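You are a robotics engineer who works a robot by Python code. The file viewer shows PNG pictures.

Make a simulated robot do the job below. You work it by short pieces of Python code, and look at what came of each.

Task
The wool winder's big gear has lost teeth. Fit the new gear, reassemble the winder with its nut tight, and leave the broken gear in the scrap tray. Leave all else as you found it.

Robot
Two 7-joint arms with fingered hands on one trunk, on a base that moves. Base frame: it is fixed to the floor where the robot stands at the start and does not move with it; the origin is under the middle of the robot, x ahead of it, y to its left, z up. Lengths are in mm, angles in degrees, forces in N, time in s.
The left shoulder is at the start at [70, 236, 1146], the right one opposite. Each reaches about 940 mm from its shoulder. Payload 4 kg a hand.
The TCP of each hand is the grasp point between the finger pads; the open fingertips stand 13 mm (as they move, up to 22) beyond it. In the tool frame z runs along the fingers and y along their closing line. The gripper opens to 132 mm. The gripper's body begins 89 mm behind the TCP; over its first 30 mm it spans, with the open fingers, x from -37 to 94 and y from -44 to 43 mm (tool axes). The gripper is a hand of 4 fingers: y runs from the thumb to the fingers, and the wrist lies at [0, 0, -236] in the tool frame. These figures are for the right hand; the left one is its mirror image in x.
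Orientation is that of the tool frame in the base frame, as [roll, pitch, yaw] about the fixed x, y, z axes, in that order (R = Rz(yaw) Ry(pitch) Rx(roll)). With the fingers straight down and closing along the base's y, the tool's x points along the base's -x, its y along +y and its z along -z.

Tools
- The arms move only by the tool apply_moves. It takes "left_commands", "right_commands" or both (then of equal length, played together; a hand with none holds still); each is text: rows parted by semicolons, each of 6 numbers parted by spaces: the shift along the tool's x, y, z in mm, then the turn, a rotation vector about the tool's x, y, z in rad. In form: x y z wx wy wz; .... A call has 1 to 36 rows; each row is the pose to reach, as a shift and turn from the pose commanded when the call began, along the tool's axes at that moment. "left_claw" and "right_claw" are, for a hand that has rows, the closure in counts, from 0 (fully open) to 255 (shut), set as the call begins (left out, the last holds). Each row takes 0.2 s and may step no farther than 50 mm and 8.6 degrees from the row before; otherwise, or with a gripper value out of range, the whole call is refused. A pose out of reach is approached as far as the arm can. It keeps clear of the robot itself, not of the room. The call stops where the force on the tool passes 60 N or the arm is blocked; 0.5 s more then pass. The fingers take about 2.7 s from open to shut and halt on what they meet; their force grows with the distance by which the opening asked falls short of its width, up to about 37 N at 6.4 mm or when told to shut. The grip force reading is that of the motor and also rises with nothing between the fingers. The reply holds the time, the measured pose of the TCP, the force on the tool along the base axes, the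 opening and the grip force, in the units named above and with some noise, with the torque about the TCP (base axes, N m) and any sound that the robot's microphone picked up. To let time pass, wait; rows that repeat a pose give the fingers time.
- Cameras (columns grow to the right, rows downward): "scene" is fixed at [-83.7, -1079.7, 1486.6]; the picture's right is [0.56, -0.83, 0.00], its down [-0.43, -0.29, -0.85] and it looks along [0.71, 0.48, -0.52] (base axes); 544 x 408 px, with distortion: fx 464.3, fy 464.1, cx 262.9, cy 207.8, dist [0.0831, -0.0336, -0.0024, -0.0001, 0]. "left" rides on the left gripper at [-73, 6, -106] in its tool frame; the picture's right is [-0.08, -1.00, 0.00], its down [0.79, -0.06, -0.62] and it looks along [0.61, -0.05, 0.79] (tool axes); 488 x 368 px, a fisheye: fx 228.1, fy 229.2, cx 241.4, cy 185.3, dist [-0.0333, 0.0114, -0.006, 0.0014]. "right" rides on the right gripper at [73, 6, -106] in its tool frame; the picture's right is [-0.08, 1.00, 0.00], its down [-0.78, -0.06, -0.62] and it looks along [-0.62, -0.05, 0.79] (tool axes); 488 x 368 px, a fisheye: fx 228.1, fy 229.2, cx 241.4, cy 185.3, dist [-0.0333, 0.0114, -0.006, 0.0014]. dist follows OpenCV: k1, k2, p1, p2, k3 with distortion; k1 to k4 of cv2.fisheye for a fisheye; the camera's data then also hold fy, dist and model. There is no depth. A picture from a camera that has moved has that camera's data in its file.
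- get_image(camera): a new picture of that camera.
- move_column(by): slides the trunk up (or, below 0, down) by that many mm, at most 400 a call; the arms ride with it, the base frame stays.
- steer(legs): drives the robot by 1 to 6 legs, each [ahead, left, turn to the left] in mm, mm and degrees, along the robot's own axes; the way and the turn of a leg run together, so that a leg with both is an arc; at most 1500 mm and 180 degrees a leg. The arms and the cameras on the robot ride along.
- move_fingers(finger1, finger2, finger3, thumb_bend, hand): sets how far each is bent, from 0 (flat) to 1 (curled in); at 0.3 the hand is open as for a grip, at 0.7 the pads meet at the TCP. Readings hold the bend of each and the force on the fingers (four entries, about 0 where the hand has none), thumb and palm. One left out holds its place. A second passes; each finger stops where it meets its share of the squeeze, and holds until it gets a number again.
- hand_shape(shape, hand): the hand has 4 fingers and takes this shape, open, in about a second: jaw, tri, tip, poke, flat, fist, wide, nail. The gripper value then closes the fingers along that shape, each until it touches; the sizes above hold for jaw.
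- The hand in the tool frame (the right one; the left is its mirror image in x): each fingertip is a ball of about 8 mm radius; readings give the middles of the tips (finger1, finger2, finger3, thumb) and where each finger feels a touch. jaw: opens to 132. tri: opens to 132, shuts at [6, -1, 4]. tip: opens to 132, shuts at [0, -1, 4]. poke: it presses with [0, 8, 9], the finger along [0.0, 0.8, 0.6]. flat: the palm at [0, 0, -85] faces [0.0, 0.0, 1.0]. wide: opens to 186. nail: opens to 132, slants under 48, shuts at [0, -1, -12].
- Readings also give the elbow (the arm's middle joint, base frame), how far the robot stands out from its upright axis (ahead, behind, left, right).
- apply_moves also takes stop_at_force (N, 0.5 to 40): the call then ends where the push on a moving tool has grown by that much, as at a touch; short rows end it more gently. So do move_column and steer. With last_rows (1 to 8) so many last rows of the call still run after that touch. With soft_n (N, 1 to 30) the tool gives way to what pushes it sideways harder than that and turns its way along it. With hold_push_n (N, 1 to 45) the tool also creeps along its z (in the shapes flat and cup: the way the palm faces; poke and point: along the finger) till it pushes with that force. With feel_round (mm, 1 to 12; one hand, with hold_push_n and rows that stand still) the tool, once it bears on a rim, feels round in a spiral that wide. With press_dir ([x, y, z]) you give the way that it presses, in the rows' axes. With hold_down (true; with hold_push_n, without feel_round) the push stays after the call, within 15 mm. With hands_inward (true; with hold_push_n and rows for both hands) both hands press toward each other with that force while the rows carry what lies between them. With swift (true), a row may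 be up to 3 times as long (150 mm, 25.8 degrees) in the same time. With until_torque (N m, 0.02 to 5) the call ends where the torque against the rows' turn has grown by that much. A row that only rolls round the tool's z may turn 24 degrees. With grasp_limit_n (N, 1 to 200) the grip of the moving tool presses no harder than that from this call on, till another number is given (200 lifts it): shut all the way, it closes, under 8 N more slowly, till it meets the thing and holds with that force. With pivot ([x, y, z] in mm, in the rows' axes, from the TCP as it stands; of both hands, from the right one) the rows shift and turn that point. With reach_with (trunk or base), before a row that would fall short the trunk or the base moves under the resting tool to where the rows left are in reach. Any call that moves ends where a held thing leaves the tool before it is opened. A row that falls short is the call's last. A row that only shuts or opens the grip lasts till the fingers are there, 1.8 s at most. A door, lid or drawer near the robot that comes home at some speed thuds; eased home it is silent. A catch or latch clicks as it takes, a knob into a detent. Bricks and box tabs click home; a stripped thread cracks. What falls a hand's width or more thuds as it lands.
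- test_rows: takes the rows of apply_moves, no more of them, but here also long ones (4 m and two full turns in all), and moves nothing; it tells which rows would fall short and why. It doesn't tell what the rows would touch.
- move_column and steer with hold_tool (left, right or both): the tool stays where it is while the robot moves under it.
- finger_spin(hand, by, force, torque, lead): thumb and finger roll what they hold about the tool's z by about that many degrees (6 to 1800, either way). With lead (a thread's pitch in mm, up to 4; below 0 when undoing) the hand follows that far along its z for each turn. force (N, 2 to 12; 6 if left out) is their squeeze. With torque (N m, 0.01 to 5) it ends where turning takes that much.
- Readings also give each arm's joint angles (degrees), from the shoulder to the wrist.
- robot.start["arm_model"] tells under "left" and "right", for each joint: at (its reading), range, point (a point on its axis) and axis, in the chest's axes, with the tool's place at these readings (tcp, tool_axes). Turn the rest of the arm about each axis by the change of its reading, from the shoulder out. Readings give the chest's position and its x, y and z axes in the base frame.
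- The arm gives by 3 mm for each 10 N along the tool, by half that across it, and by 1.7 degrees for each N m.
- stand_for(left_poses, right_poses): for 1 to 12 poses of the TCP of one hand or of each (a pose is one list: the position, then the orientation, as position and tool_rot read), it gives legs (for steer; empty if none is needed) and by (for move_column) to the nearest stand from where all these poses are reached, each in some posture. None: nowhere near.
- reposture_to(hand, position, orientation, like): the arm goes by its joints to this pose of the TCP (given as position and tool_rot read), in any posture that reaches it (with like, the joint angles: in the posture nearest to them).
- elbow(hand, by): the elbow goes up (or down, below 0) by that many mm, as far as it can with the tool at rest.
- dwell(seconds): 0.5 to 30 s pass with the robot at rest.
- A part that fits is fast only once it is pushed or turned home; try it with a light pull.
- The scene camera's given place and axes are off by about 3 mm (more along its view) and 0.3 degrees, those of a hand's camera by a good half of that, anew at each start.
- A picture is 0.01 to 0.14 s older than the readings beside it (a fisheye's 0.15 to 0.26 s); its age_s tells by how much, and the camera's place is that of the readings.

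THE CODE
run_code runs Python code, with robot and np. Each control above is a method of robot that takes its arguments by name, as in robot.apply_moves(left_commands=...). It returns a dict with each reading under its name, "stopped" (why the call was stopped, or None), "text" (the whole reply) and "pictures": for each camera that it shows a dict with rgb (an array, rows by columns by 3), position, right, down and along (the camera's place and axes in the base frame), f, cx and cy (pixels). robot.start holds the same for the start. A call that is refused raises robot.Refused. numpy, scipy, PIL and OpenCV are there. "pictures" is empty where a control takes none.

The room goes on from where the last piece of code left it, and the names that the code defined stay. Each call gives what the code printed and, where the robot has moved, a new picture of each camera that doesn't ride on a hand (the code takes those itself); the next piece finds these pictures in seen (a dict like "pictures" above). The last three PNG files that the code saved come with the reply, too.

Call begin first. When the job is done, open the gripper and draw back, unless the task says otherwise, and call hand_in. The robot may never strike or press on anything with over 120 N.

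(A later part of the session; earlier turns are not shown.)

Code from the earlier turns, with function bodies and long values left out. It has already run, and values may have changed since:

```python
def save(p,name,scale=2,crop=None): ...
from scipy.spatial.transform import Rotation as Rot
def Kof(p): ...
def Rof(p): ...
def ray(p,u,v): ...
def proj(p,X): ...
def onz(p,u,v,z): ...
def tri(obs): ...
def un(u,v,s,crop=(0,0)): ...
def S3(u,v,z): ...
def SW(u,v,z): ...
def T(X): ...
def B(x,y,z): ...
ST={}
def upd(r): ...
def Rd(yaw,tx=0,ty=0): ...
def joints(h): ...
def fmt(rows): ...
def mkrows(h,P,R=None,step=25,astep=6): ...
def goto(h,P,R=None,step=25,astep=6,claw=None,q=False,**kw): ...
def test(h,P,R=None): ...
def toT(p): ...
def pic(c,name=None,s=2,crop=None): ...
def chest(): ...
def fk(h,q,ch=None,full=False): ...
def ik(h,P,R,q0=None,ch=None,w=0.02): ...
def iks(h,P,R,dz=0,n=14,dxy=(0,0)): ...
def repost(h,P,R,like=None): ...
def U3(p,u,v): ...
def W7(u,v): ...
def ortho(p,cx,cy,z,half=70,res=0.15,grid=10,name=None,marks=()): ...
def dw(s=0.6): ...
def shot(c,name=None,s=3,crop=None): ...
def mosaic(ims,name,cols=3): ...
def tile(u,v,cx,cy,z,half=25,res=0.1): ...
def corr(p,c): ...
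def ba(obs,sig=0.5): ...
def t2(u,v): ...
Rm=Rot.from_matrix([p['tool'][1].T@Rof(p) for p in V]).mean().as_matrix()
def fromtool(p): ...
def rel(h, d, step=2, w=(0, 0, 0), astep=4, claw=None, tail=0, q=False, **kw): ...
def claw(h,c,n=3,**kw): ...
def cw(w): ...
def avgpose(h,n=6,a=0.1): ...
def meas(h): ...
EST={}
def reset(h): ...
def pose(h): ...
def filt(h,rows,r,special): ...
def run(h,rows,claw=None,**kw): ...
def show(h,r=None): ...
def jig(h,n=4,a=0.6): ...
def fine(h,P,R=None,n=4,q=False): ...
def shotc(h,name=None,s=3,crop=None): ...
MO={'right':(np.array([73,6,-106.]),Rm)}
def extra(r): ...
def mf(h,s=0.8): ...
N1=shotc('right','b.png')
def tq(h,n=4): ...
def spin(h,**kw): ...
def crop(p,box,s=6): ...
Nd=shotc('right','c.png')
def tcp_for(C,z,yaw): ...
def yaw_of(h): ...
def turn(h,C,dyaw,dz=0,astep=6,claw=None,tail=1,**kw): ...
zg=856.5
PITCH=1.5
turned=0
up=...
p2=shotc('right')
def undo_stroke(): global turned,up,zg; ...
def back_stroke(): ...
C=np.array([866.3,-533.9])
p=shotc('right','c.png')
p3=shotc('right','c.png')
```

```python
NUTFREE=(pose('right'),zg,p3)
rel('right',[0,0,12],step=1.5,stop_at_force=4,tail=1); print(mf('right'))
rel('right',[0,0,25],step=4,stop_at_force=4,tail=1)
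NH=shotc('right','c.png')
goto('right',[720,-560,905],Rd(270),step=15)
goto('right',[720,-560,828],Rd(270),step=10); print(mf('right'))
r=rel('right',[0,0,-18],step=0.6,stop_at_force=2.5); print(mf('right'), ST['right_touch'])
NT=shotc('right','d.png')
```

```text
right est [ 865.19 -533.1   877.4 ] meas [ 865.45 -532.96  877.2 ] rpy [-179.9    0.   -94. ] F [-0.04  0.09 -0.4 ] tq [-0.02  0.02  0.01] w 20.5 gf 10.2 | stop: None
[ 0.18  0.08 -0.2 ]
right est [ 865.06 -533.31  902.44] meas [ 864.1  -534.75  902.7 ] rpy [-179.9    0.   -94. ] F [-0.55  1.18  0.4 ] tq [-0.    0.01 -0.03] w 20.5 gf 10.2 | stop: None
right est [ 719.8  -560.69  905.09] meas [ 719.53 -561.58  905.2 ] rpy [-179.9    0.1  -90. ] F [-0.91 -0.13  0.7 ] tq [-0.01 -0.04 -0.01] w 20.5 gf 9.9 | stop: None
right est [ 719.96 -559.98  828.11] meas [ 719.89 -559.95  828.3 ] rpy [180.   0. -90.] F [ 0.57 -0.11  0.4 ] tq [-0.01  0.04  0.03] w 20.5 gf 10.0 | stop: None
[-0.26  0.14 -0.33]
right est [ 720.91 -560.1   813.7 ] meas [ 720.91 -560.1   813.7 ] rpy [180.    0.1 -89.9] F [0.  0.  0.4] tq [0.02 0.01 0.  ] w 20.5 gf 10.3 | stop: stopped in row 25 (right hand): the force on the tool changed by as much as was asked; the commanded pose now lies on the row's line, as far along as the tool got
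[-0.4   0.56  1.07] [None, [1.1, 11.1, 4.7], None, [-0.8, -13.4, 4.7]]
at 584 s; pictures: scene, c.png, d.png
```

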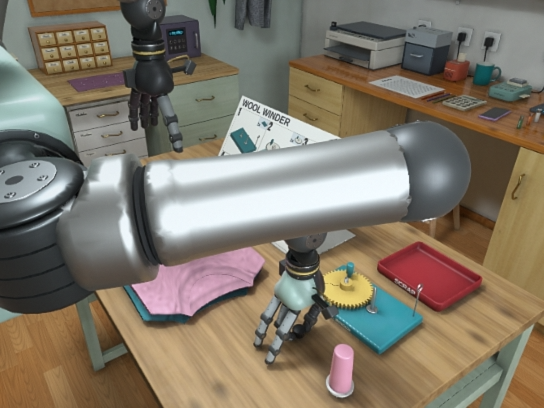

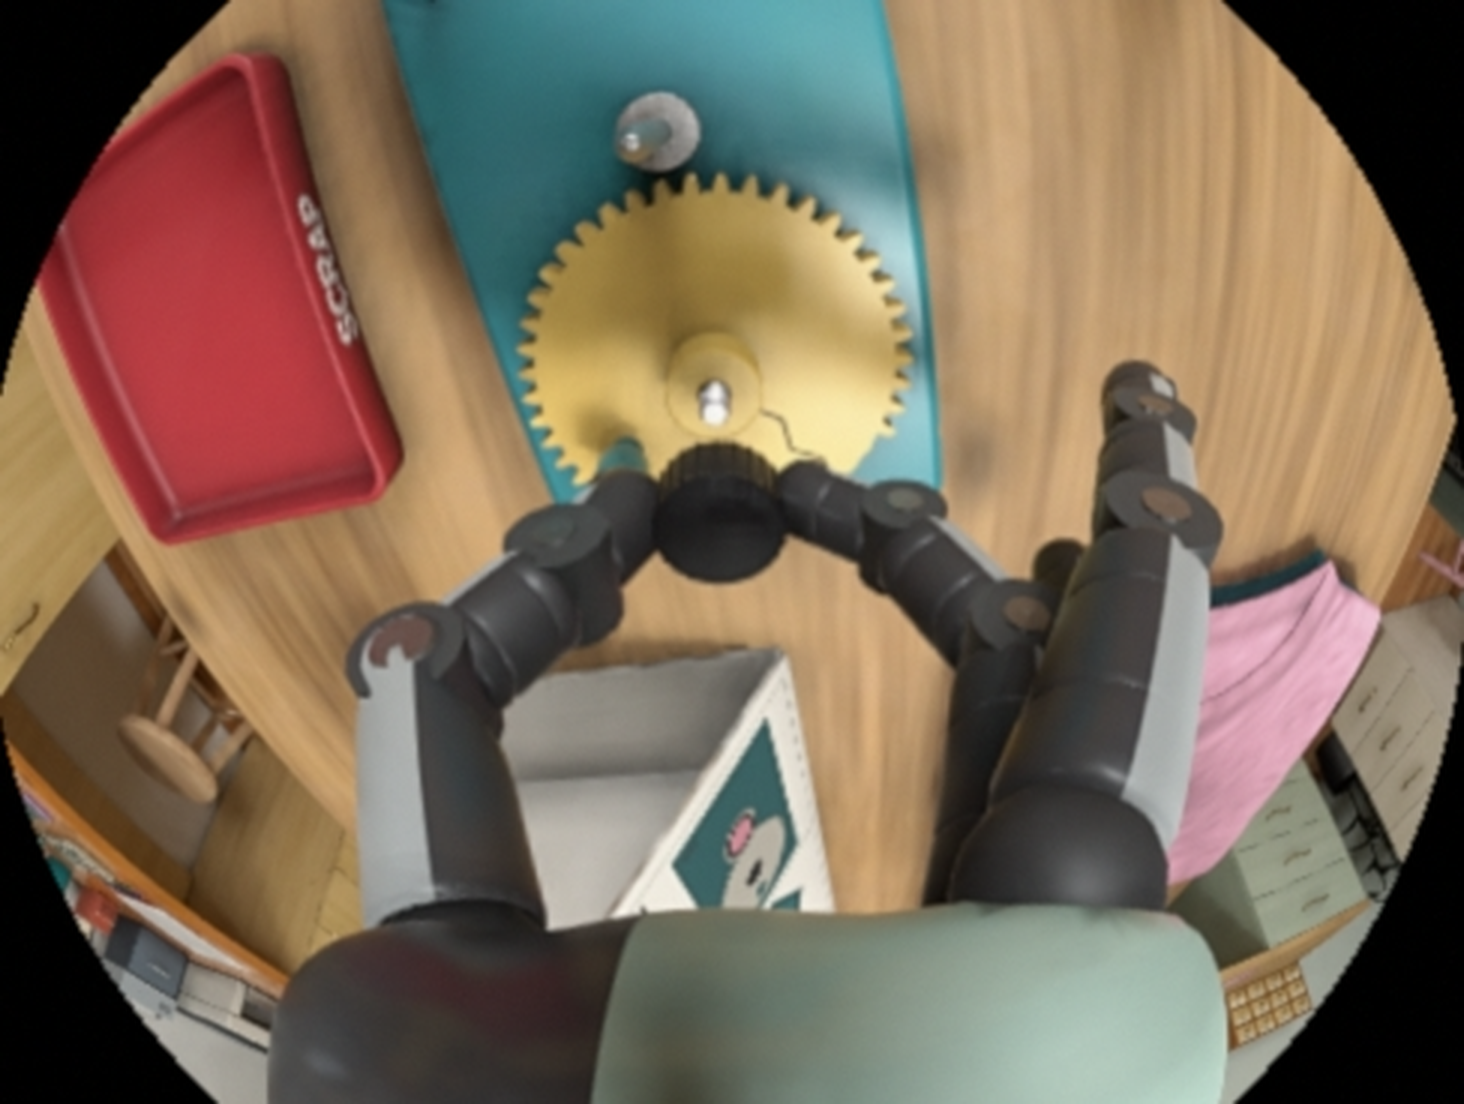

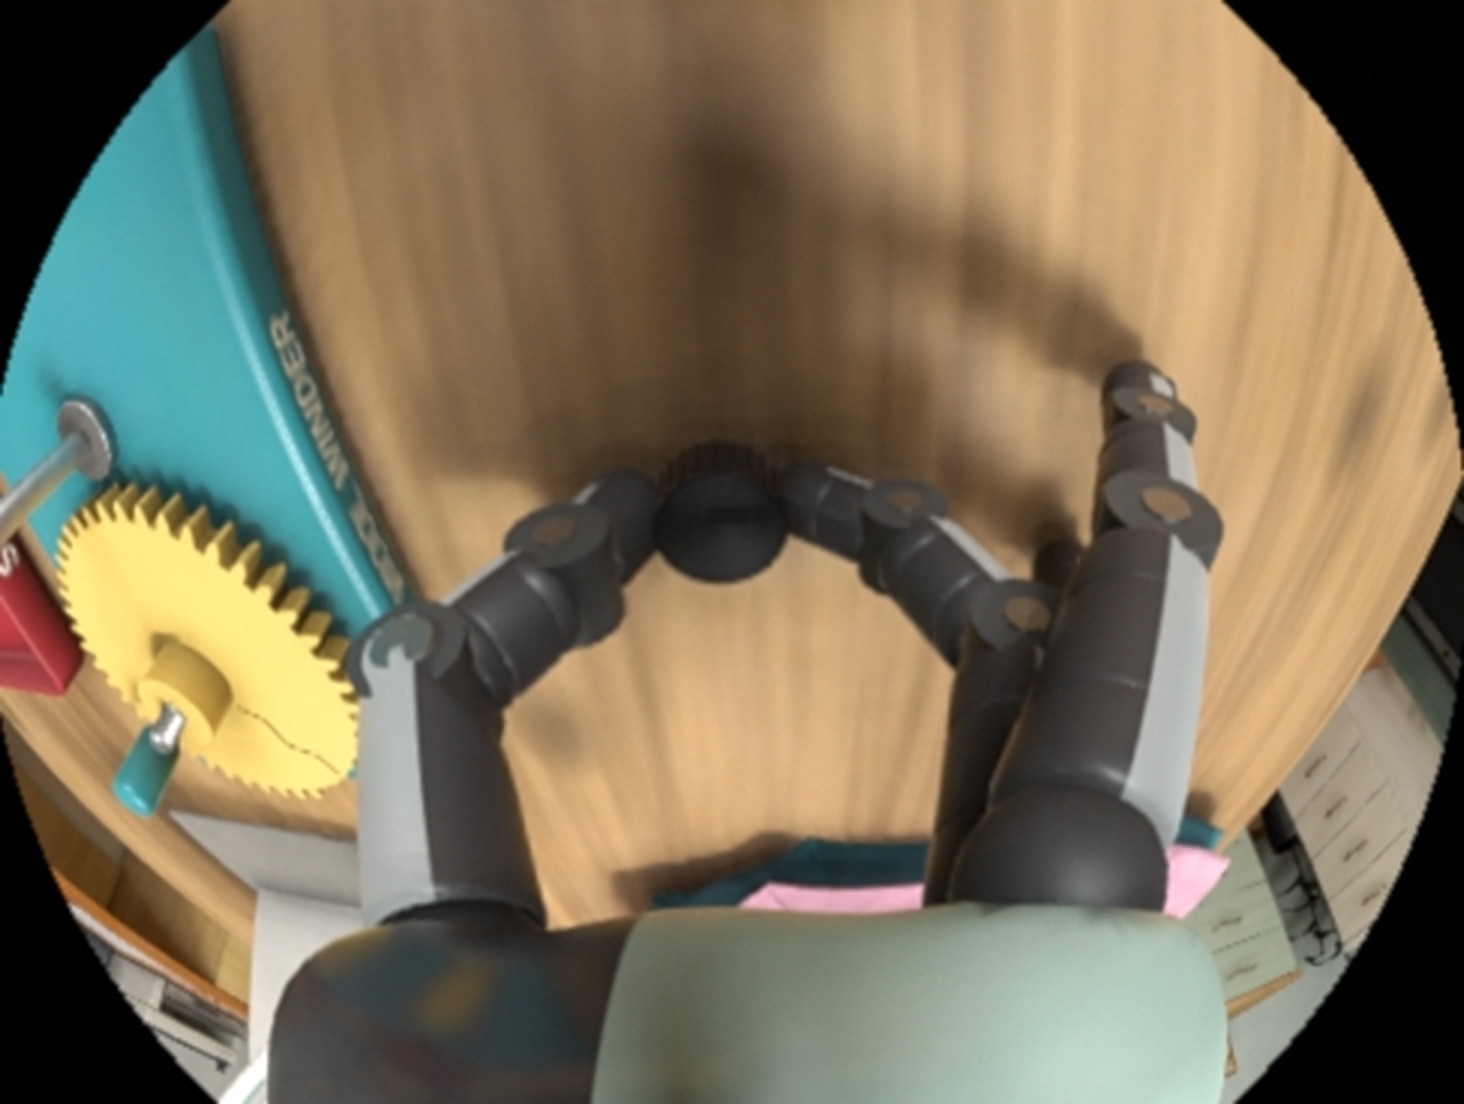

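```python
rel('right',[0,0,0.4],q=True); claw('right',cw(40),n=4); show('right')
rel('right',[0,0,30],step=4,tail=1,q=True); rel('right',[0,0,50],step=10,tail=1); jig('right',4)
NT2=shotc('right')
goto('right',[866,-534,905],Rd(217),step=15); jig('right',6)
G1=shotc('right','c.png')
mosaic([ortho(NT2,721,-560,817,half=20,res=0.1,marks=[(721,-560,12)]),ortho(G1,866,-534,842,half=20,res=0.1,marks=[(866.3,-533.9,12)]),ortho(NH,866,-534,842,half=20,res=0.1,marks=[(866.3,-533.9,12)]),ortho(Nd,866,-534,842,half=20,res=0.1,marks=[(866.3,-533.9,12)])],'s.png',4)
print(tri([U3(NT,162,740),U3(NH,715,409)]), tri([U3(NT,177,713),U3(NH,714,394)]),tri([U3(NT,135,796),U3(Nd,805,526)]),tri([U3(NT,243,708),U3(Nd,762,343)]),tri([U3(NT,344,776),U3(Nd,860,265)]))
```

```text
right est [ 720.68 -560.51  814.4 ] meas [ 719.3  -561.24  815.  ] rpy [180.    0.1 -89.9] F [-0.39 -0.68 -0.8 ] tq [0.01 0.01 0.04] w 40.8 gf 0.1 | stop: None
right est [ 719.74 -560.37  895.46] meas [ 717.97 -559.39  896.7 ] rpy [-179.9    0.1  -89.9] F [ 0.35 -0.08  0.6 ] tq [-0.01 -0.   -0.02] w 40.8 gf 0.0 | stop: None
right est [ 867.39 -534.62  905.  ] meas [ 867.86 -534.84  905.  ] rpy [-179.9   -0.2 -142.9] F [0.12 0.26 0.6 ] tq [-0.01 -0.03 -0.02] w 40.8 gf 0.1 | stop: None
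(array([ 866.42, -533.53,  850.41]), [0.2, 0.2]) (array([ 866.78, -533.33,  840.76]), [0.3, 0.3]) (array([ 896.15, -512.92,  858.54]), [0.3, 0.3]) (array([ 856.08, -521.16,  827.48]), [0.1, 0.1]) (array([ 834.05, -493.89,  828.2 ]), [0.4, 0.4])
at 600 s; pictures: scene, c.png, s.png
```

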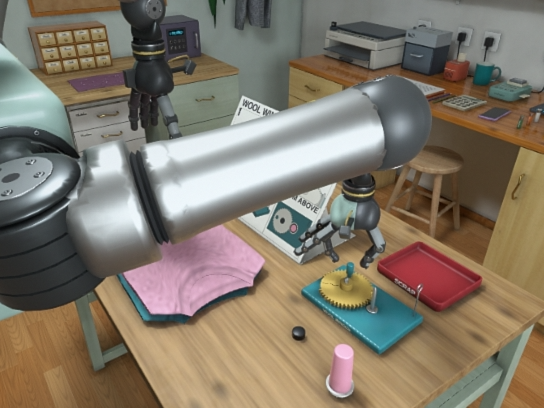

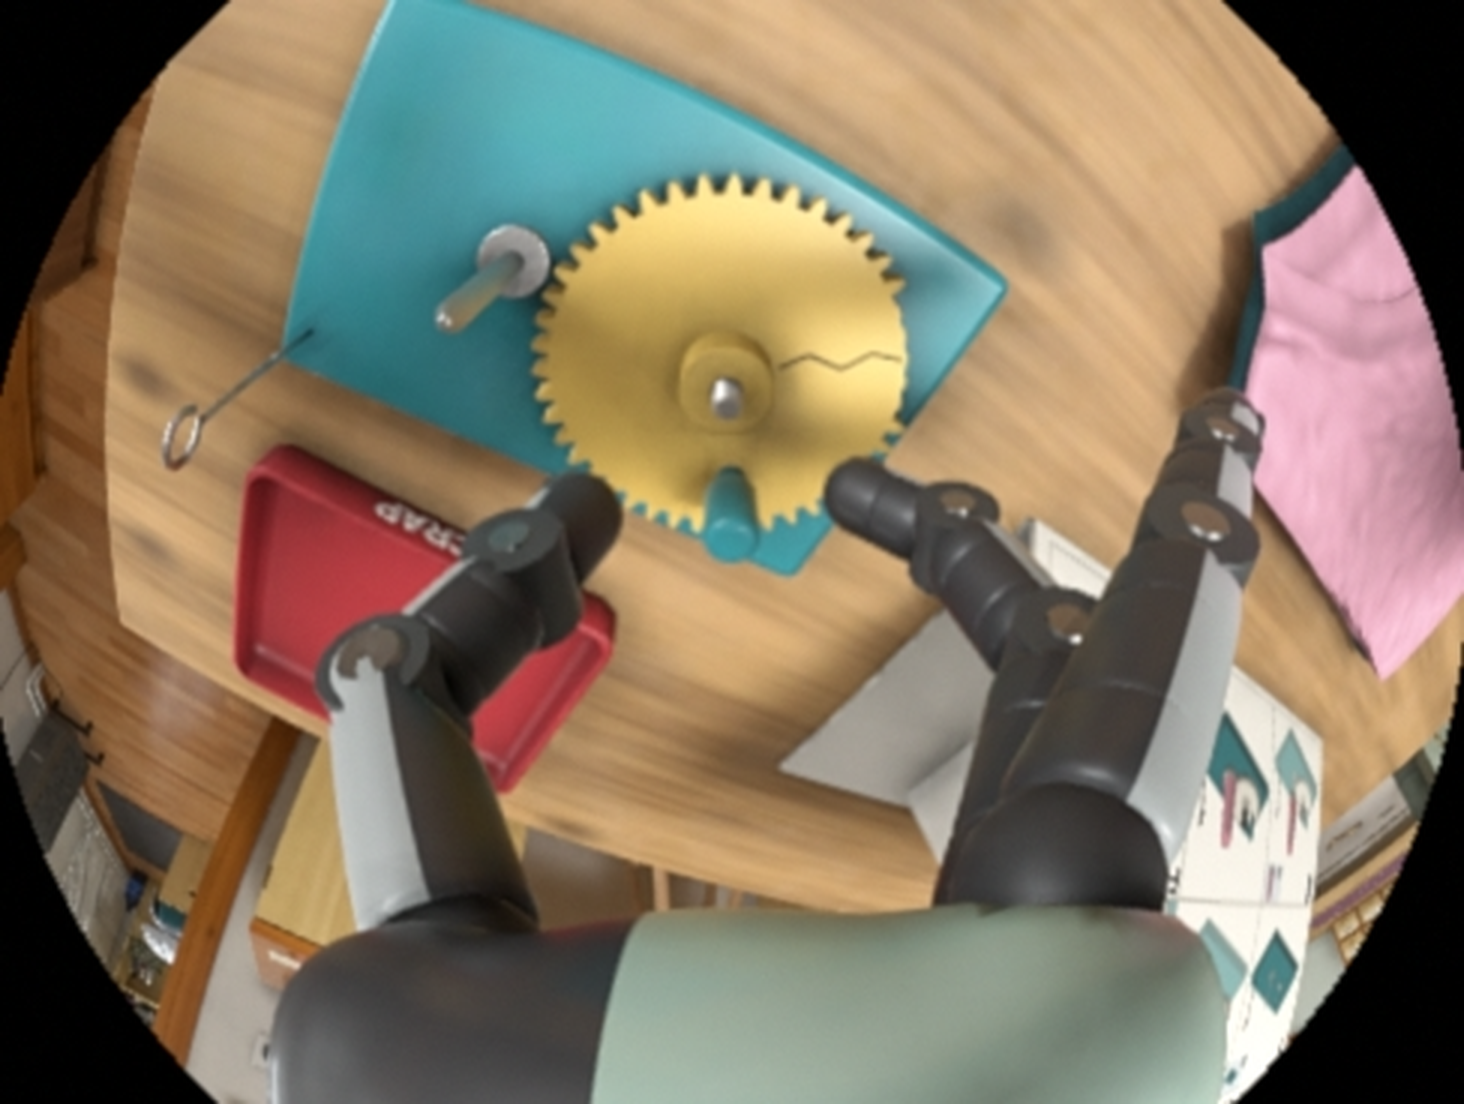

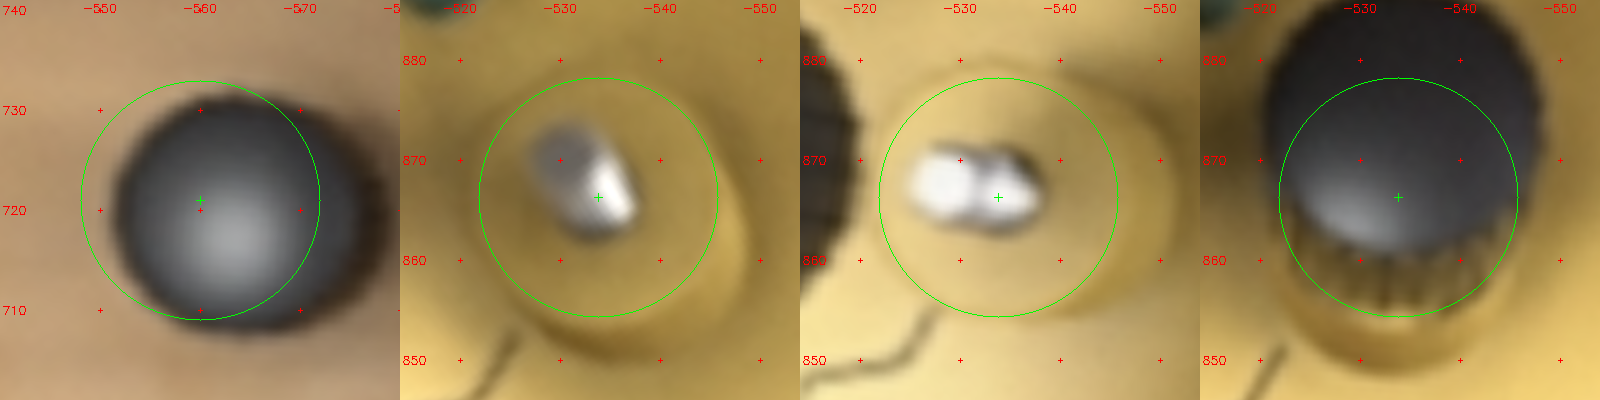

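```python
C=np.array([866.5,-533.7])
P,R=tcp_for(C,862,217); goto('right',P,R,step=6,claw=cw(36),q=True); jig('right',4)
P,R=tcp_for(C,848,217); goto('right',P,R,step=3,stop_at_force=3)
e0=pose('right')
r=rel('right',[0,0,-10],step=0.4,stop_at_force=2); print(mf('right'),ST.get('right_touch'))
EST['right'][0][:2]=e0[0][:2]; EST['right'][2]=0.4**2
rel('right',[0,0,0.6],q=True,tail=1); print(mf('right'))
claw('right',255,n=5,grasp_limit_n=12); print(mf('right'),ST.get('right_touch'),ST['right_finger forces'],ST['right_fingertips']); show('right')
G2=shotc('right','c.png')
```

```text
right est [ 865.64 -532.65  848.02] meas [ 864.37 -531.77  848.2 ] rpy [-179.8   -0.1 -143. ] F [-0.7  -0.69  0.3 ] tq [ 0.   -0.01  0.  ] w 35.9 gf 0.1 | stop: None
right est [ 864.29 -532.12  846.1 ] meas [ 864.29 -532.12  846.1 ] rpy [-179.9   -0.1 -143. ] F [ 0.22  0.83 -0.5 ] tq [0.01 0.03 0.02] w 36.5 gf 0.0 | stop: stopped in row 6 (right hand): the force on the tool changed by as much as was asked; the commanded pose now lies on the row's line, as far along as the tool got
[0.13 0.13 0.46] [None, [0.0, 11.1, 4.5], None, [-0.5, -13.1, 2.7]]
[-0.24 -0.01  0.1 ]
[-0.   -0.51  0.05] [None, [-0.9, 11.3, 5.1], None, [2.1, -15.0, 3.6]] [0.0, 9.4, 0.0, 0.0, 9.5, 0.0] [[23.0, 77.6, 3.4], [0.1, 16.2, 5.0], [-22.9, 77.6, 4.6], [0.1, -21.1, 3.2]]
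right est [ 865.39 -532.55  846.6 ] meas [ 864.45 -532.27  845.8 ] rpy [-179.9   -0.1 -143. ] F [-0.19 -0.92 -0.1 ] tq [-0.01  0.01  0.  ] w 23.1 gf 11.8 | stop: None
at 613 s; pictures: scene, c.png
```

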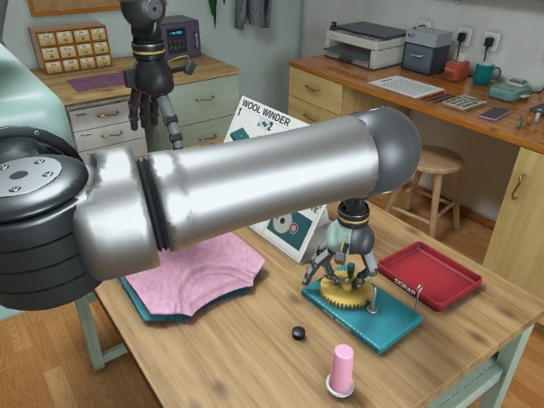

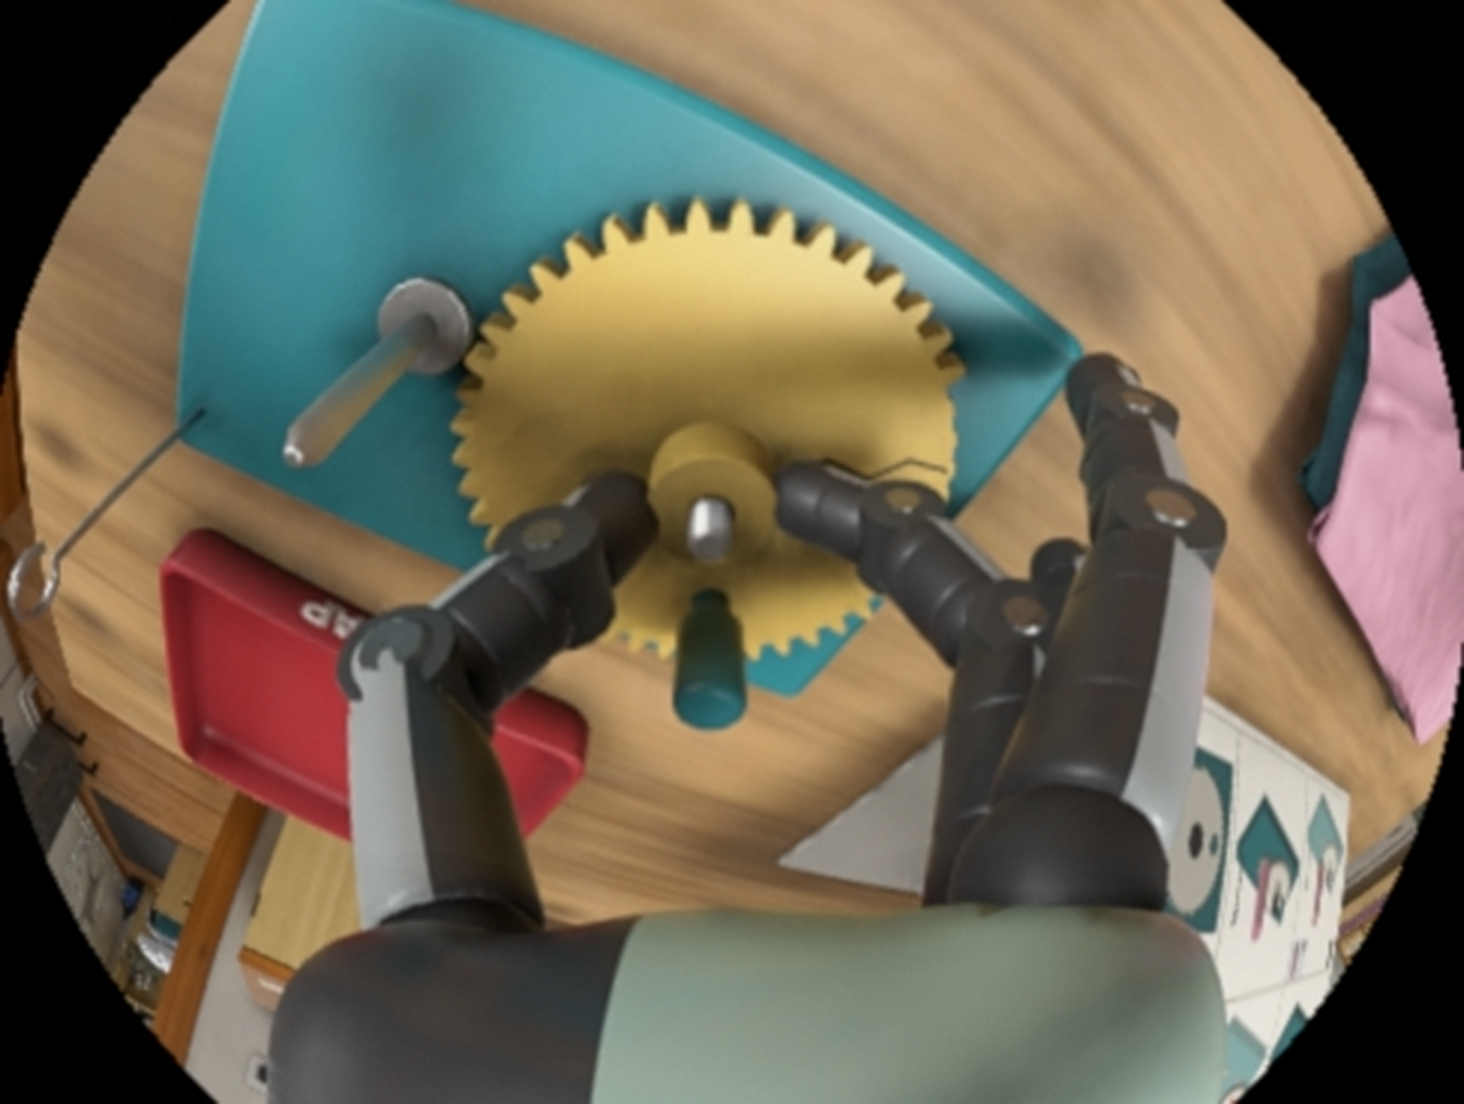

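```python
def upd(r):
    if 'clock' in r and 'right_position' in r:
        for h in('left','right'): ST[h+'_touch']=None
    for k,v in r.items():
        if k not in('pictures',): ST[k]=v
    return r
claw('right',cw(36),n=4)
for i in range(8):
    r=rel('right',[0,0,-0.8],step=0.8,tail=1,q=True); f=mf('right',.5); print(pose('right')[0],meas('right')[0],f,ST['right_touch'])
    if f[2]>1.2: break
```

```text
[ 865.16 -532.41  845.8 ] [ 864.02 -531.69  846.  ] [ 0.65 -0.15  2.23] [None, [-1.5, 26.0, 13.8], None, [0.4, -31.4, 15.3]]
at 617 s; pictures: scene
```

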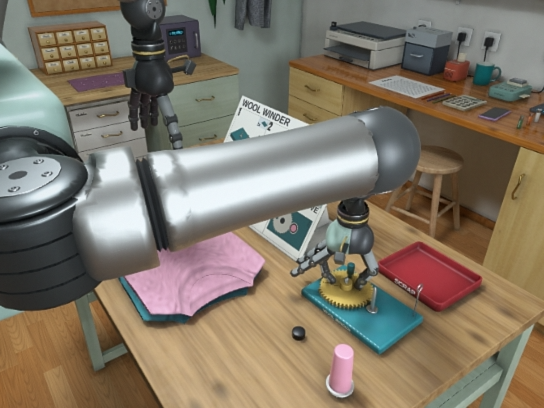

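```python
MO['right']=(np.array([73,6,-109.3]),Rm)
rel('right',[0.3,-0.4,0.5],q=True,tail=1)
claw('right',255,n=5,grasp_limit_n=16); print(mf('right'),ST['right_touch'],ST['right_finger forces']); show('right')
for i in range(6):
    r=rel('right',[0,0,2 if i<2 else 4],step=1,stop_at_force=6,tail=1,q=True); f=mf('right'); print(pose('right')[0],f,ST['right_gripper_width'],ST['right_gripper_force'],ST['right_touch'],r['stopped'])
    if r['stopped'] or np.linalg.norm(f)>5: break
G3=shotc('right','c.png')
s=pic('scene','t.png',7,(290,220,440,360))
```

```text
[ 1.17 -0.95  1.23] [None, [-1.5, 11.4, 5.0], None, [1.3, -15.5, 5.3]] [0.0, 12.9, 0.0, 0.0, 16.3, 0.1]
right est [ 865.27 -532.7   846.27] meas [ 866.46 -531.95  847.  ] rpy [-179.8   -0.1 -143. ] F [ 0.37 -0.71  0.7 ] tq [-0.01 -0.    0.01] w 21.2 gf 15.8 | stop: None
[ 865.2  -532.66  848.33] [ 1.11 -0.32 -1.49] 21.1 16.0 [None, [-1.3, 12.1, 5.1], None, [1.6, -14.6, 3.8]] None
[ 865.21 -532.6   850.44] [-0.12  0.08 -1.  ] 21.1 15.9 [None, [-1.8, 10.4, 4.5], None, [0.6, -14.2, 4.3]] None
[ 865.31 -532.57  854.44] [-0.33 -0.11 -0.81] 21.1 16.1 [None, [-1.5, 11.3, 5.2], None, [1.7, -14.7, 4.2]] None
[ 865.34 -532.65  858.33] [-0.14  0.06 -0.83] 21.1 15.8 [None, [-1.3, 10.8, 5.5], None, [1.2, -14.1, 4.3]] None
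[ 865.38 -532.79  862.19] [ 0.12  0.26 -0.65] 20.7 16.0 [None, [-0.6, 10.8, 4.7], None, [2.1, -13.1, 4.1]] None
[ 865.23 -532.78  866.21] [ 0.04 -0.98 -1.15] 20.7 15.7 [None, [-0.9, 11.6, 5.0], None, [0.8, -13.8, 4.3]] None
at 631 s; pictures: scene, c.png, t.png
```

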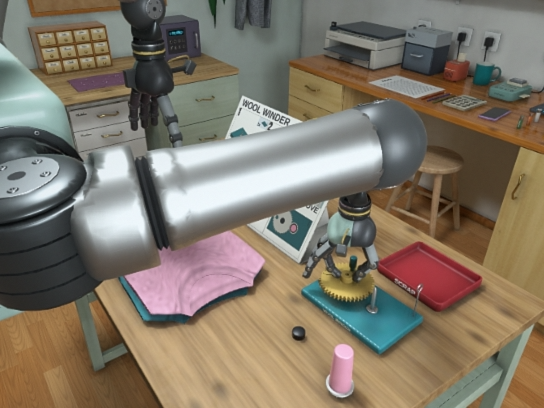

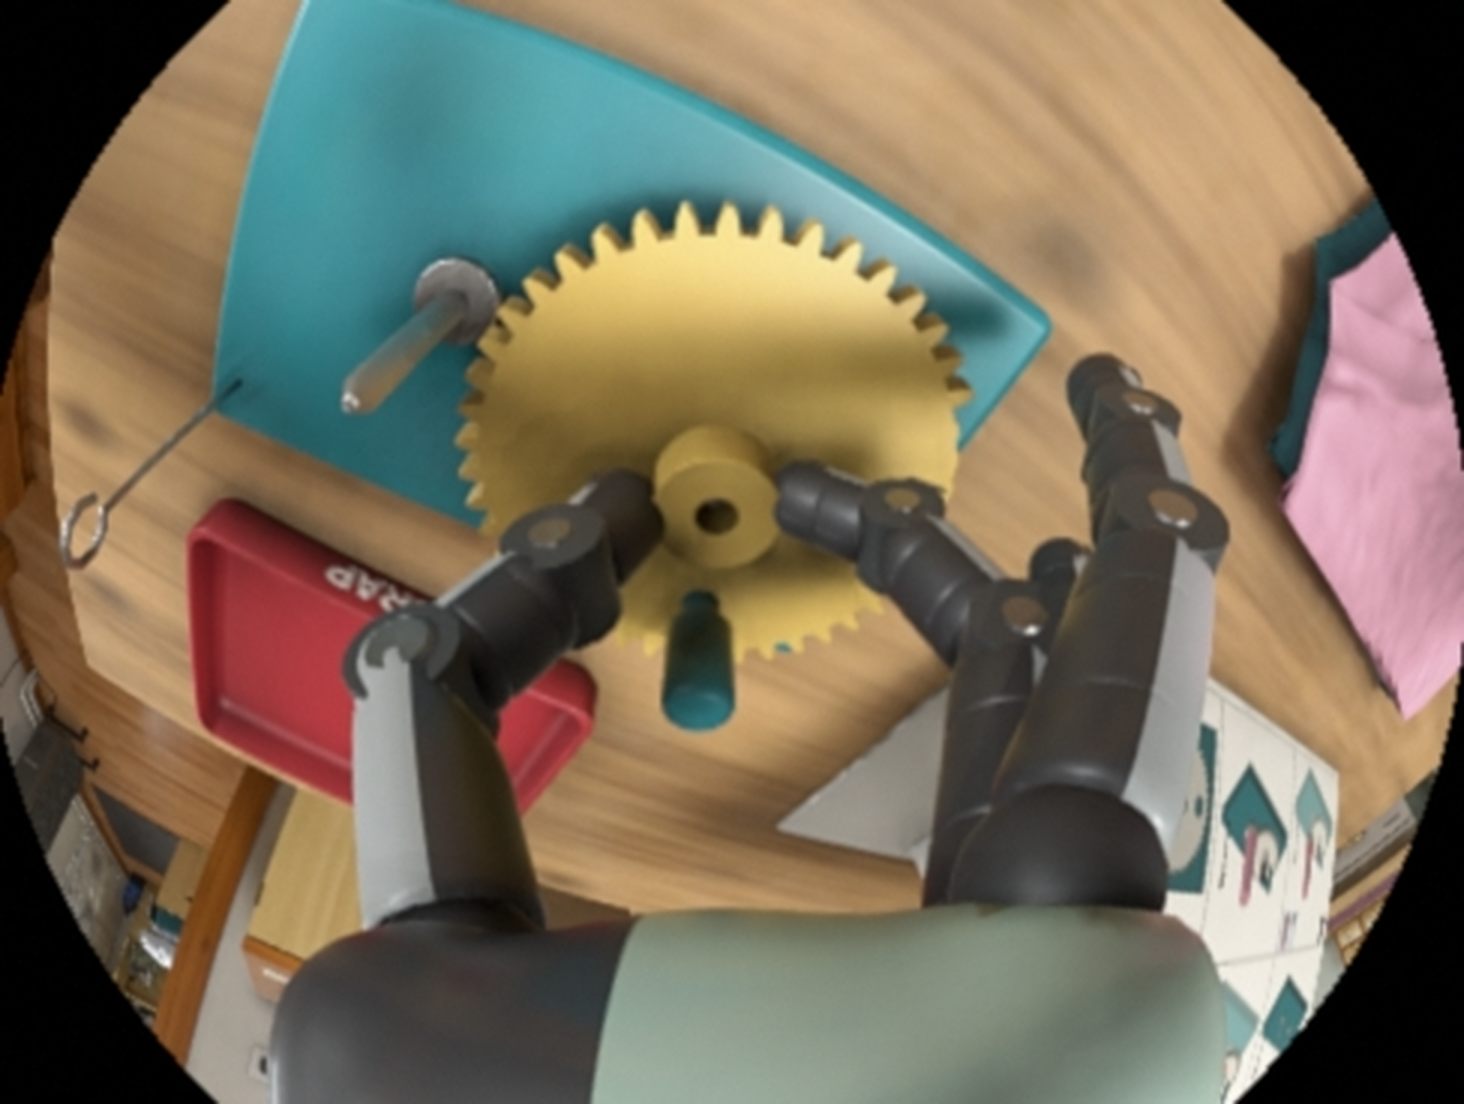

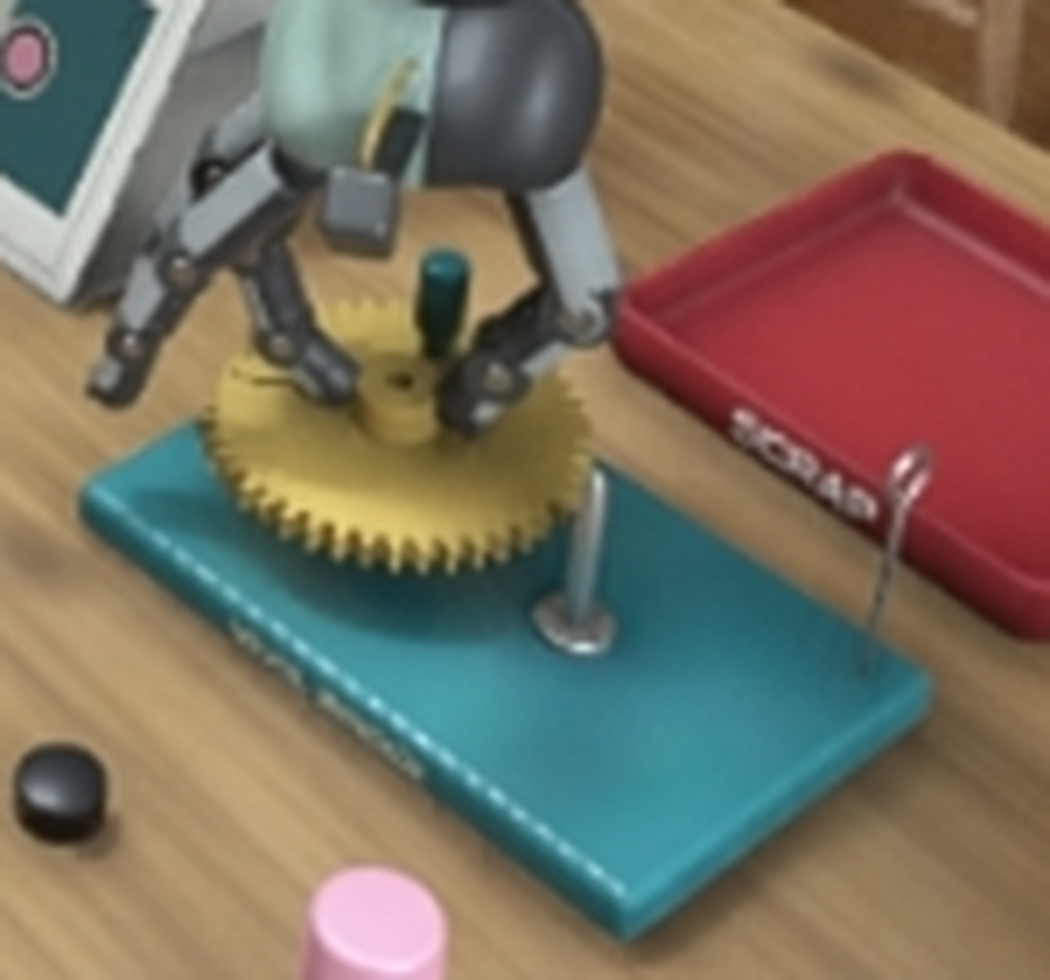

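```python
rel('right',[0,0,22],step=2,stop_at_force=6,tail=1); rel('right',[0,0,42],step=5,stop_at_force=6,tail=1); print(mf('right'),ST['right_touch'])
G4=shotc('right','c.png')
_=ortho(N1,1055,-590,815,half=110,res=0.25,name='o.png',grid=20)
test('right',[1055,-590,830],Rd(217))
c,Cc=chest(); print(c)
base=T([*ST['robot x, y, heading'][:2],0])
for hd in (0,12,20,25):
  for dz in (0,-60,-120):
    Q=Rot.from_euler('z',hd,degrees=True).as_matrix(); ch=(base+Q@(c-base)+[0,0,dz],Q@Cc)
    for P in ([1055,-590,826],[1055,-590,925]):
        q,e,m=ik('right',np.array(P,float),Rd(217),None,ch); print(hd,dz,P,q.round(),round(e,1),round(m))
```

```text
right est [ 865.25 -532.88  888.21] meas [ 865.49 -533.91  888.2 ] rpy [ 179.9    0.2 -143.1] F [ 0.28 -0.75 -0.3 ] tq [0.   0.02 0.02] w 20.7 gf 16.2 | stop: None
right est [ 865.42 -532.96  930.15] meas [ 866.74 -533.55  929.7 ] rpy [ 179.9    0.3 -143.1] F [-0.43 -0.27 -0.7 ] tq [-0.03  0.05 -0.01] w 20.7 gf 16.1 | stop: None
[-0.08 -0.08 -1.06] [None, [-1.6, 10.4, 4.6], None, [0.9, -14.0, 4.5]]
right hand would fall short: row 4, 5 (row 4: joint 3 at its end (1 is at the shoulder); short by 40.0 mm and 0.0 degrees; no clear posture reaches the last pose from here; it does with the base 100.0 mm ahead and 0.0 to the left; it does with the tool turned by [-14.0, -26.0, 0.0] degrees about the base axes; with reach_with the robot looks for a place from which the rows are in reach)
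right fingertips at the last pose, as now bent (base frame): [[737.0, -854.0, 826.0], [777.0, -906.0, 825.0], [781.0, -840.0, 826.0], [787.0, -941.0, 827.0]]
[ 263.7  -416.32 1249.4 ]
0 0 [1055, -590, 826] [  85.   -3. -147.   18.  -48.   46.   10.] 54.0 0
0 0 [1055, -590, 925] [  94.   -3. -147.   22.  -56.   51.    6.] 46.4 0
0 -60 [1055, -590, 826] [  91.   -3. -147.   21.  -53.   49.    8.] 48.0 0
0 -60 [1055, -590, 925] [ 100.   -3. -147.   24.  -60.   54.    4.] 47.3 0
0 -120 [1055, -590, 826] [  96.   -3. -147.   23.  -57.   52.    5.] 46.2 0
0 -120 [1055, -590, 925] [ 106.   -2. -147.   27.  -64.   56.    2.] 52.1 0
12 0 [1055, -590, 826] [  85.    9. -147.   19.  -52.   49.    7.] 19.4 0
12 0 [1055, -590, 925] [  95.   10. -147.   23.  -63.   52.    0.] 14.3 0
12 -60 [1055, -590, 826] [  91.   10. -147.   21.  -59.   51.    3.] 14.9 0
12 -60 [1055, -590, 925] [ 101.   10. -147.   25.  -69.   53.   -4.] 16.9 0
12 -120 [1055, -590, 826] [  97.   10. -147.   24.  -65.   52.   -1.] 14.7 0
12 -120 [1055, -590, 925] [ 107.   11. -147.   27.  -74.   54.   -7.] 23.4 0
20 0 [1055, -590, 826] [  87.   20. -146.   25.  -53.   48.    7.] 0.1 1
20 0 [1055, -590, 925] [  99.   23. -143.   32.  -66.   45.   -2.] 0.1 4
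20 -60 [1055, -590, 826] [  94.   23. -142.   30.  -63.   44.   -0.] 0.1 5
20 -60 [1055, -590, 925] [ 105.   22. -147.   33.  -70.   50.   -4.] 0.1 0
20 -120 [1055, -590, 826] [ 101.   23. -144.   33.  -67.   46.   -2.] 0.1 3
20 -120 [1055, -590, 925] [ 108.   20. -147.   27.  -81.   52.  -13.] 6.2 0
25 0 [1055, -590, 826] [  87.   31. -129.   30.  -64.   33.   -5.] 0.1 18
25 0 [1055, -590, 925] [ 100.   35. -132.   40.  -72.   33.   -5.] 0.0 12
25 -60 [1055, -590, 826] [  95.   35. -128.   37.  -70.   31.   -5.] 0.0 14
25 -60 [1055, -590, 925] [ 108.   34. -139.   42.  -74.   39.   -5.] 0.0 8
25 -120 [1055, -590, 826] [ 103.   35. -134.   41.  -73.   34.   -4.] 0.0 11
25 -120 [1055, -590, 925] [ 114.   30. -147.   39.  -78.   47.   -8.] 0.1 0
at 638 s; pictures: scene, c.png, o.png
```

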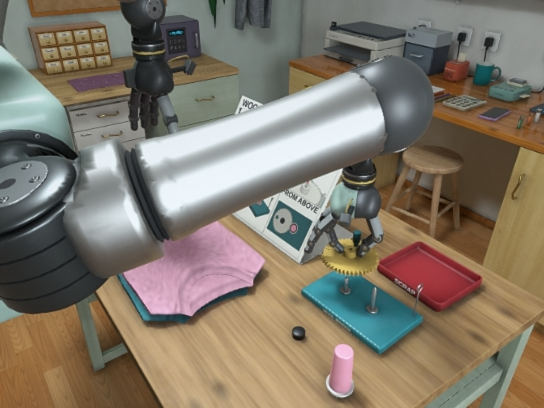

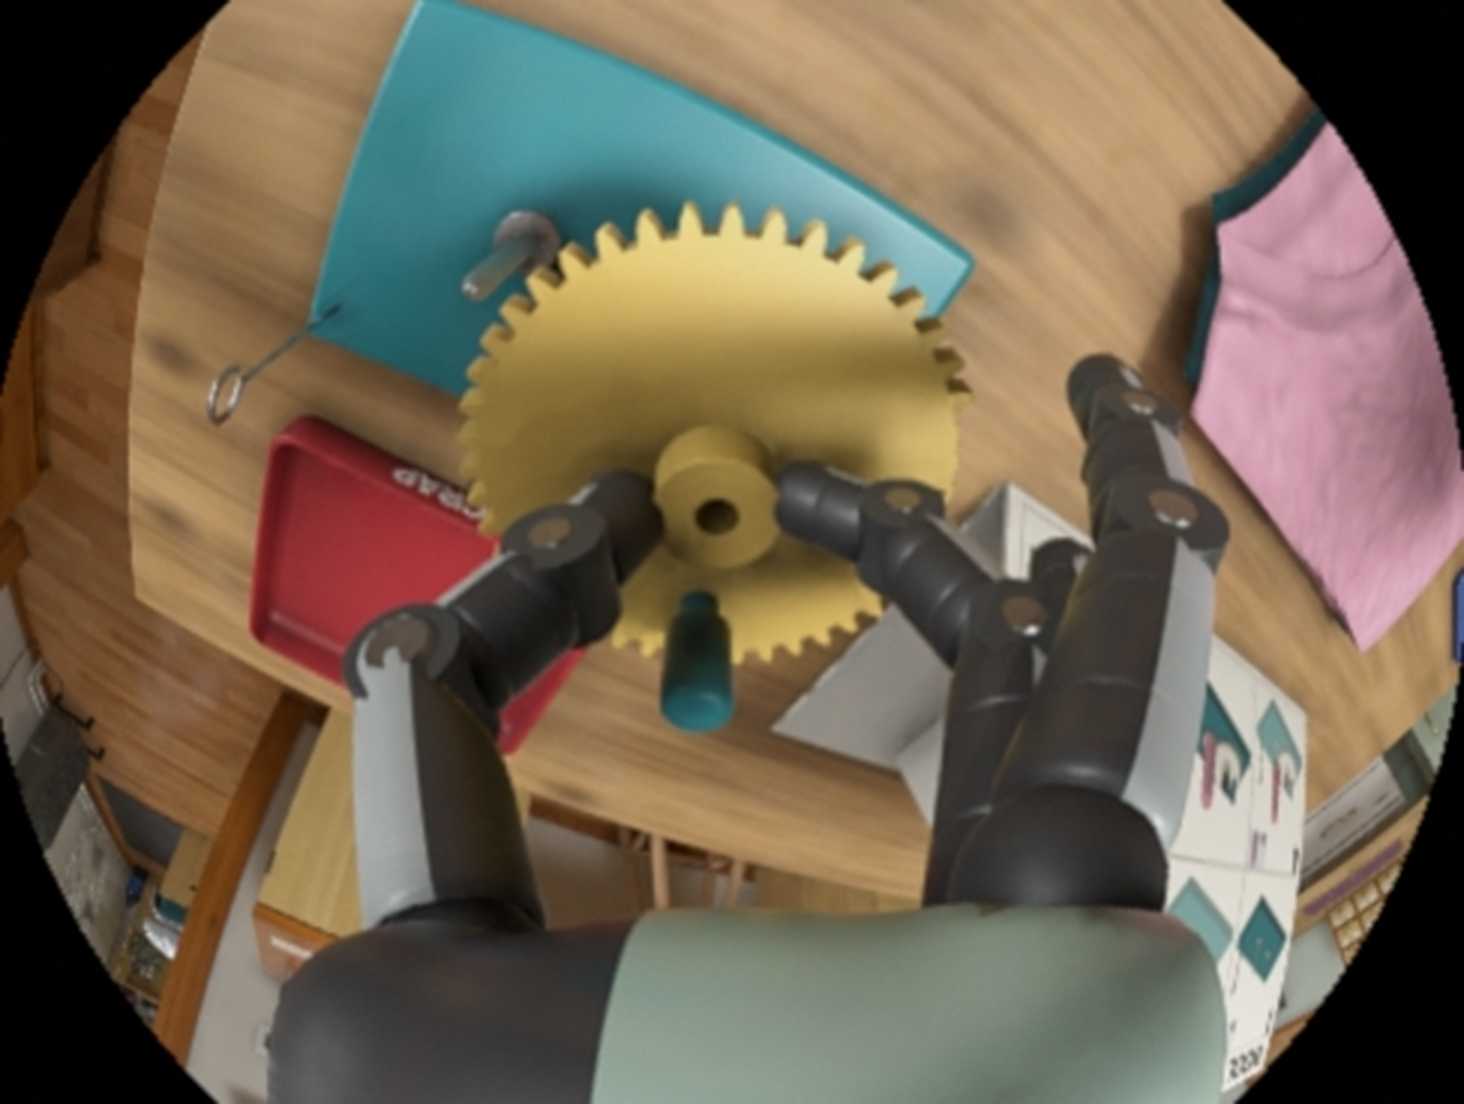

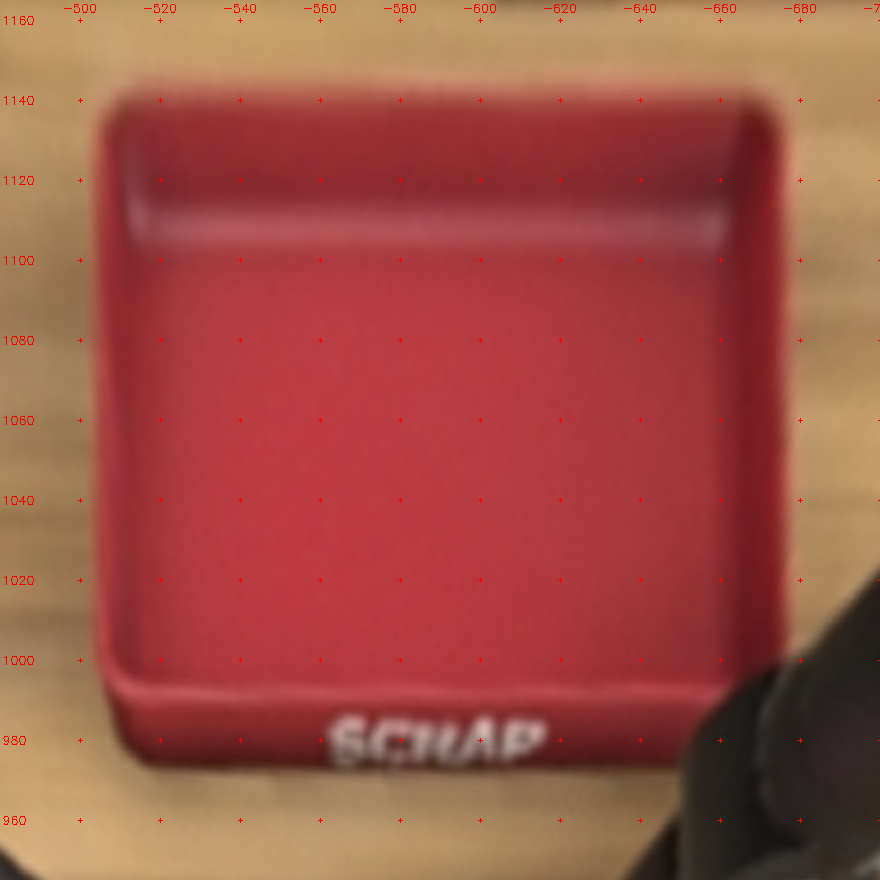

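```python
r=upd(robot.steer(legs=[[0,0,30]],hold_tool='right')); extra(r); reset('right'); reset('left'); show('right'); joints('right'); show('left')
x,y,hd=ST['robot x, y, heading']; print(T([x,y,0]),hd+20.5, ST['right_touch'])
test('right',[1000,-560,925],Rd(217)); test('right',[1060,-590,900],Rd(217)); test('right',[1060,-590,826],Rd(217))
```

```text
>> right_touch: [-, [-0.8, 10.9, 4.9], -, [1.1, -14.2, 3.6]]
right est [ 866.94 -523.23  930.3 ] meas [ 866.94 -523.23  930.3 ] rpy [ 179.7    0.2 -142.2] F [ 0.16 -0.15 -0.5 ] tq [ 0.   -0.01  0.  ] w 20.7 gf 16.5 | stop: None
right [113.1, 67.6, -121.3, 108.8, -77.7, 5.1, 32.7] elbow [ 734.84 -772.69 1301.9 ]
left est [ 471.4   -30.12 1113.1 ] meas [ 471.4   -30.12 1113.1 ] rpy [ 180.    -0.1 -147.4] F [0.21 0.29 0.1 ] tq [-0.01 -0.   -0.03] w 131.9 gf 0.0 | stop: None
[ 259.34 -416.66    0.  ] 31.2 [None, [-0.8, 10.9, 4.9], None, [1.1, -14.2, 3.6]]
every row is in reach
right fingertips at the last pose, as now bent (base frame): [[696.0, -806.0, 921.0], [736.0, -859.0, 920.0], [740.0, -793.0, 921.0], [746.0, -893.0, 922.0]]
every row is in reach
right fingertips at the last pose, as now bent (base frame): [[742.0, -855.0, 896.0], [781.0, -908.0, 895.0], [786.0, -842.0, 896.0], [792.0, -942.0, 897.0]]
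every row is in reach
right fingertips at the last pose, as now bent (base frame): [[742.0, -855.0, 822.0], [781.0, -908.0, 821.0], [786.0, -842.0, 822.0], [792.0, -942.0, 823.0]]
at 642 s; pictures: scene
```

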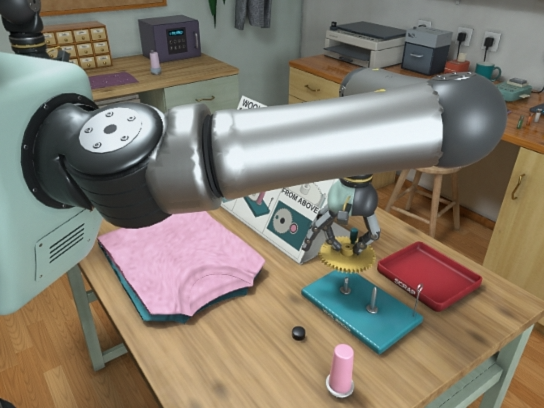

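```python
goto('right',[1000,-555,930],Rd(200),step=12,astep=3,stop_at_force=8)
goto('right',[1060,-598,890],Rd(180),step=10,astep=3,stop_at_force=8)
goto('right',[1060,-598,850],Rd(180),step=5,stop_at_force=4); joints('right')
claw('right',238,n=4); print(mf('right'),ST['right_fingertips'],ST['right_touch'],ST['right_gripper_force'])
G5=shotc('right','c.png')
```

```text
right est [ 999.46 -553.95  929.13] meas [ 999.19 -553.42  928.7 ] rpy [ 179.8    0.1 -159.7] F [-0.13  0.06 -1.2 ] tq [-0.02 -0.02  0.01] w 20.7 gf 16.4 | stop: None
right est [1060.82 -599.63  891.23] meas [1061.47 -600.92  892.2 ] rpy [-179.8    0.   179.9] F [ 0.06  0.13 -0.8 ] tq [-0.01 -0.04  0.04] w 20.7 gf 15.4 | stop: None
right est [1059.67 -596.62  850.  ] meas [1059.11 -594.33  850.  ] rpy [-179.8    0.   179.9] F [ 0.   0.  -1.1] tq [ 0.   -0.03 -0.02] w 20.7 gf 15.9 | stop: None
right [92.0, 47.0, -123.0, 44.4, -67.6, 22.7, 32.8] elbow [ 782.87 -652.45 1241.7 ]
[ 0.18  0.1  -1.32] [[22.6, 77.9, 4.4], [0.1, 15.4, 5.3], [-23.2, 77.5, 3.9], [0.4, -20.1, 3.8]] [None, [-1.5, 10.8, 4.8], None, [0.8, -14.6, 4.1]] 15.4
at 658 s; pictures: scene, c.png
```

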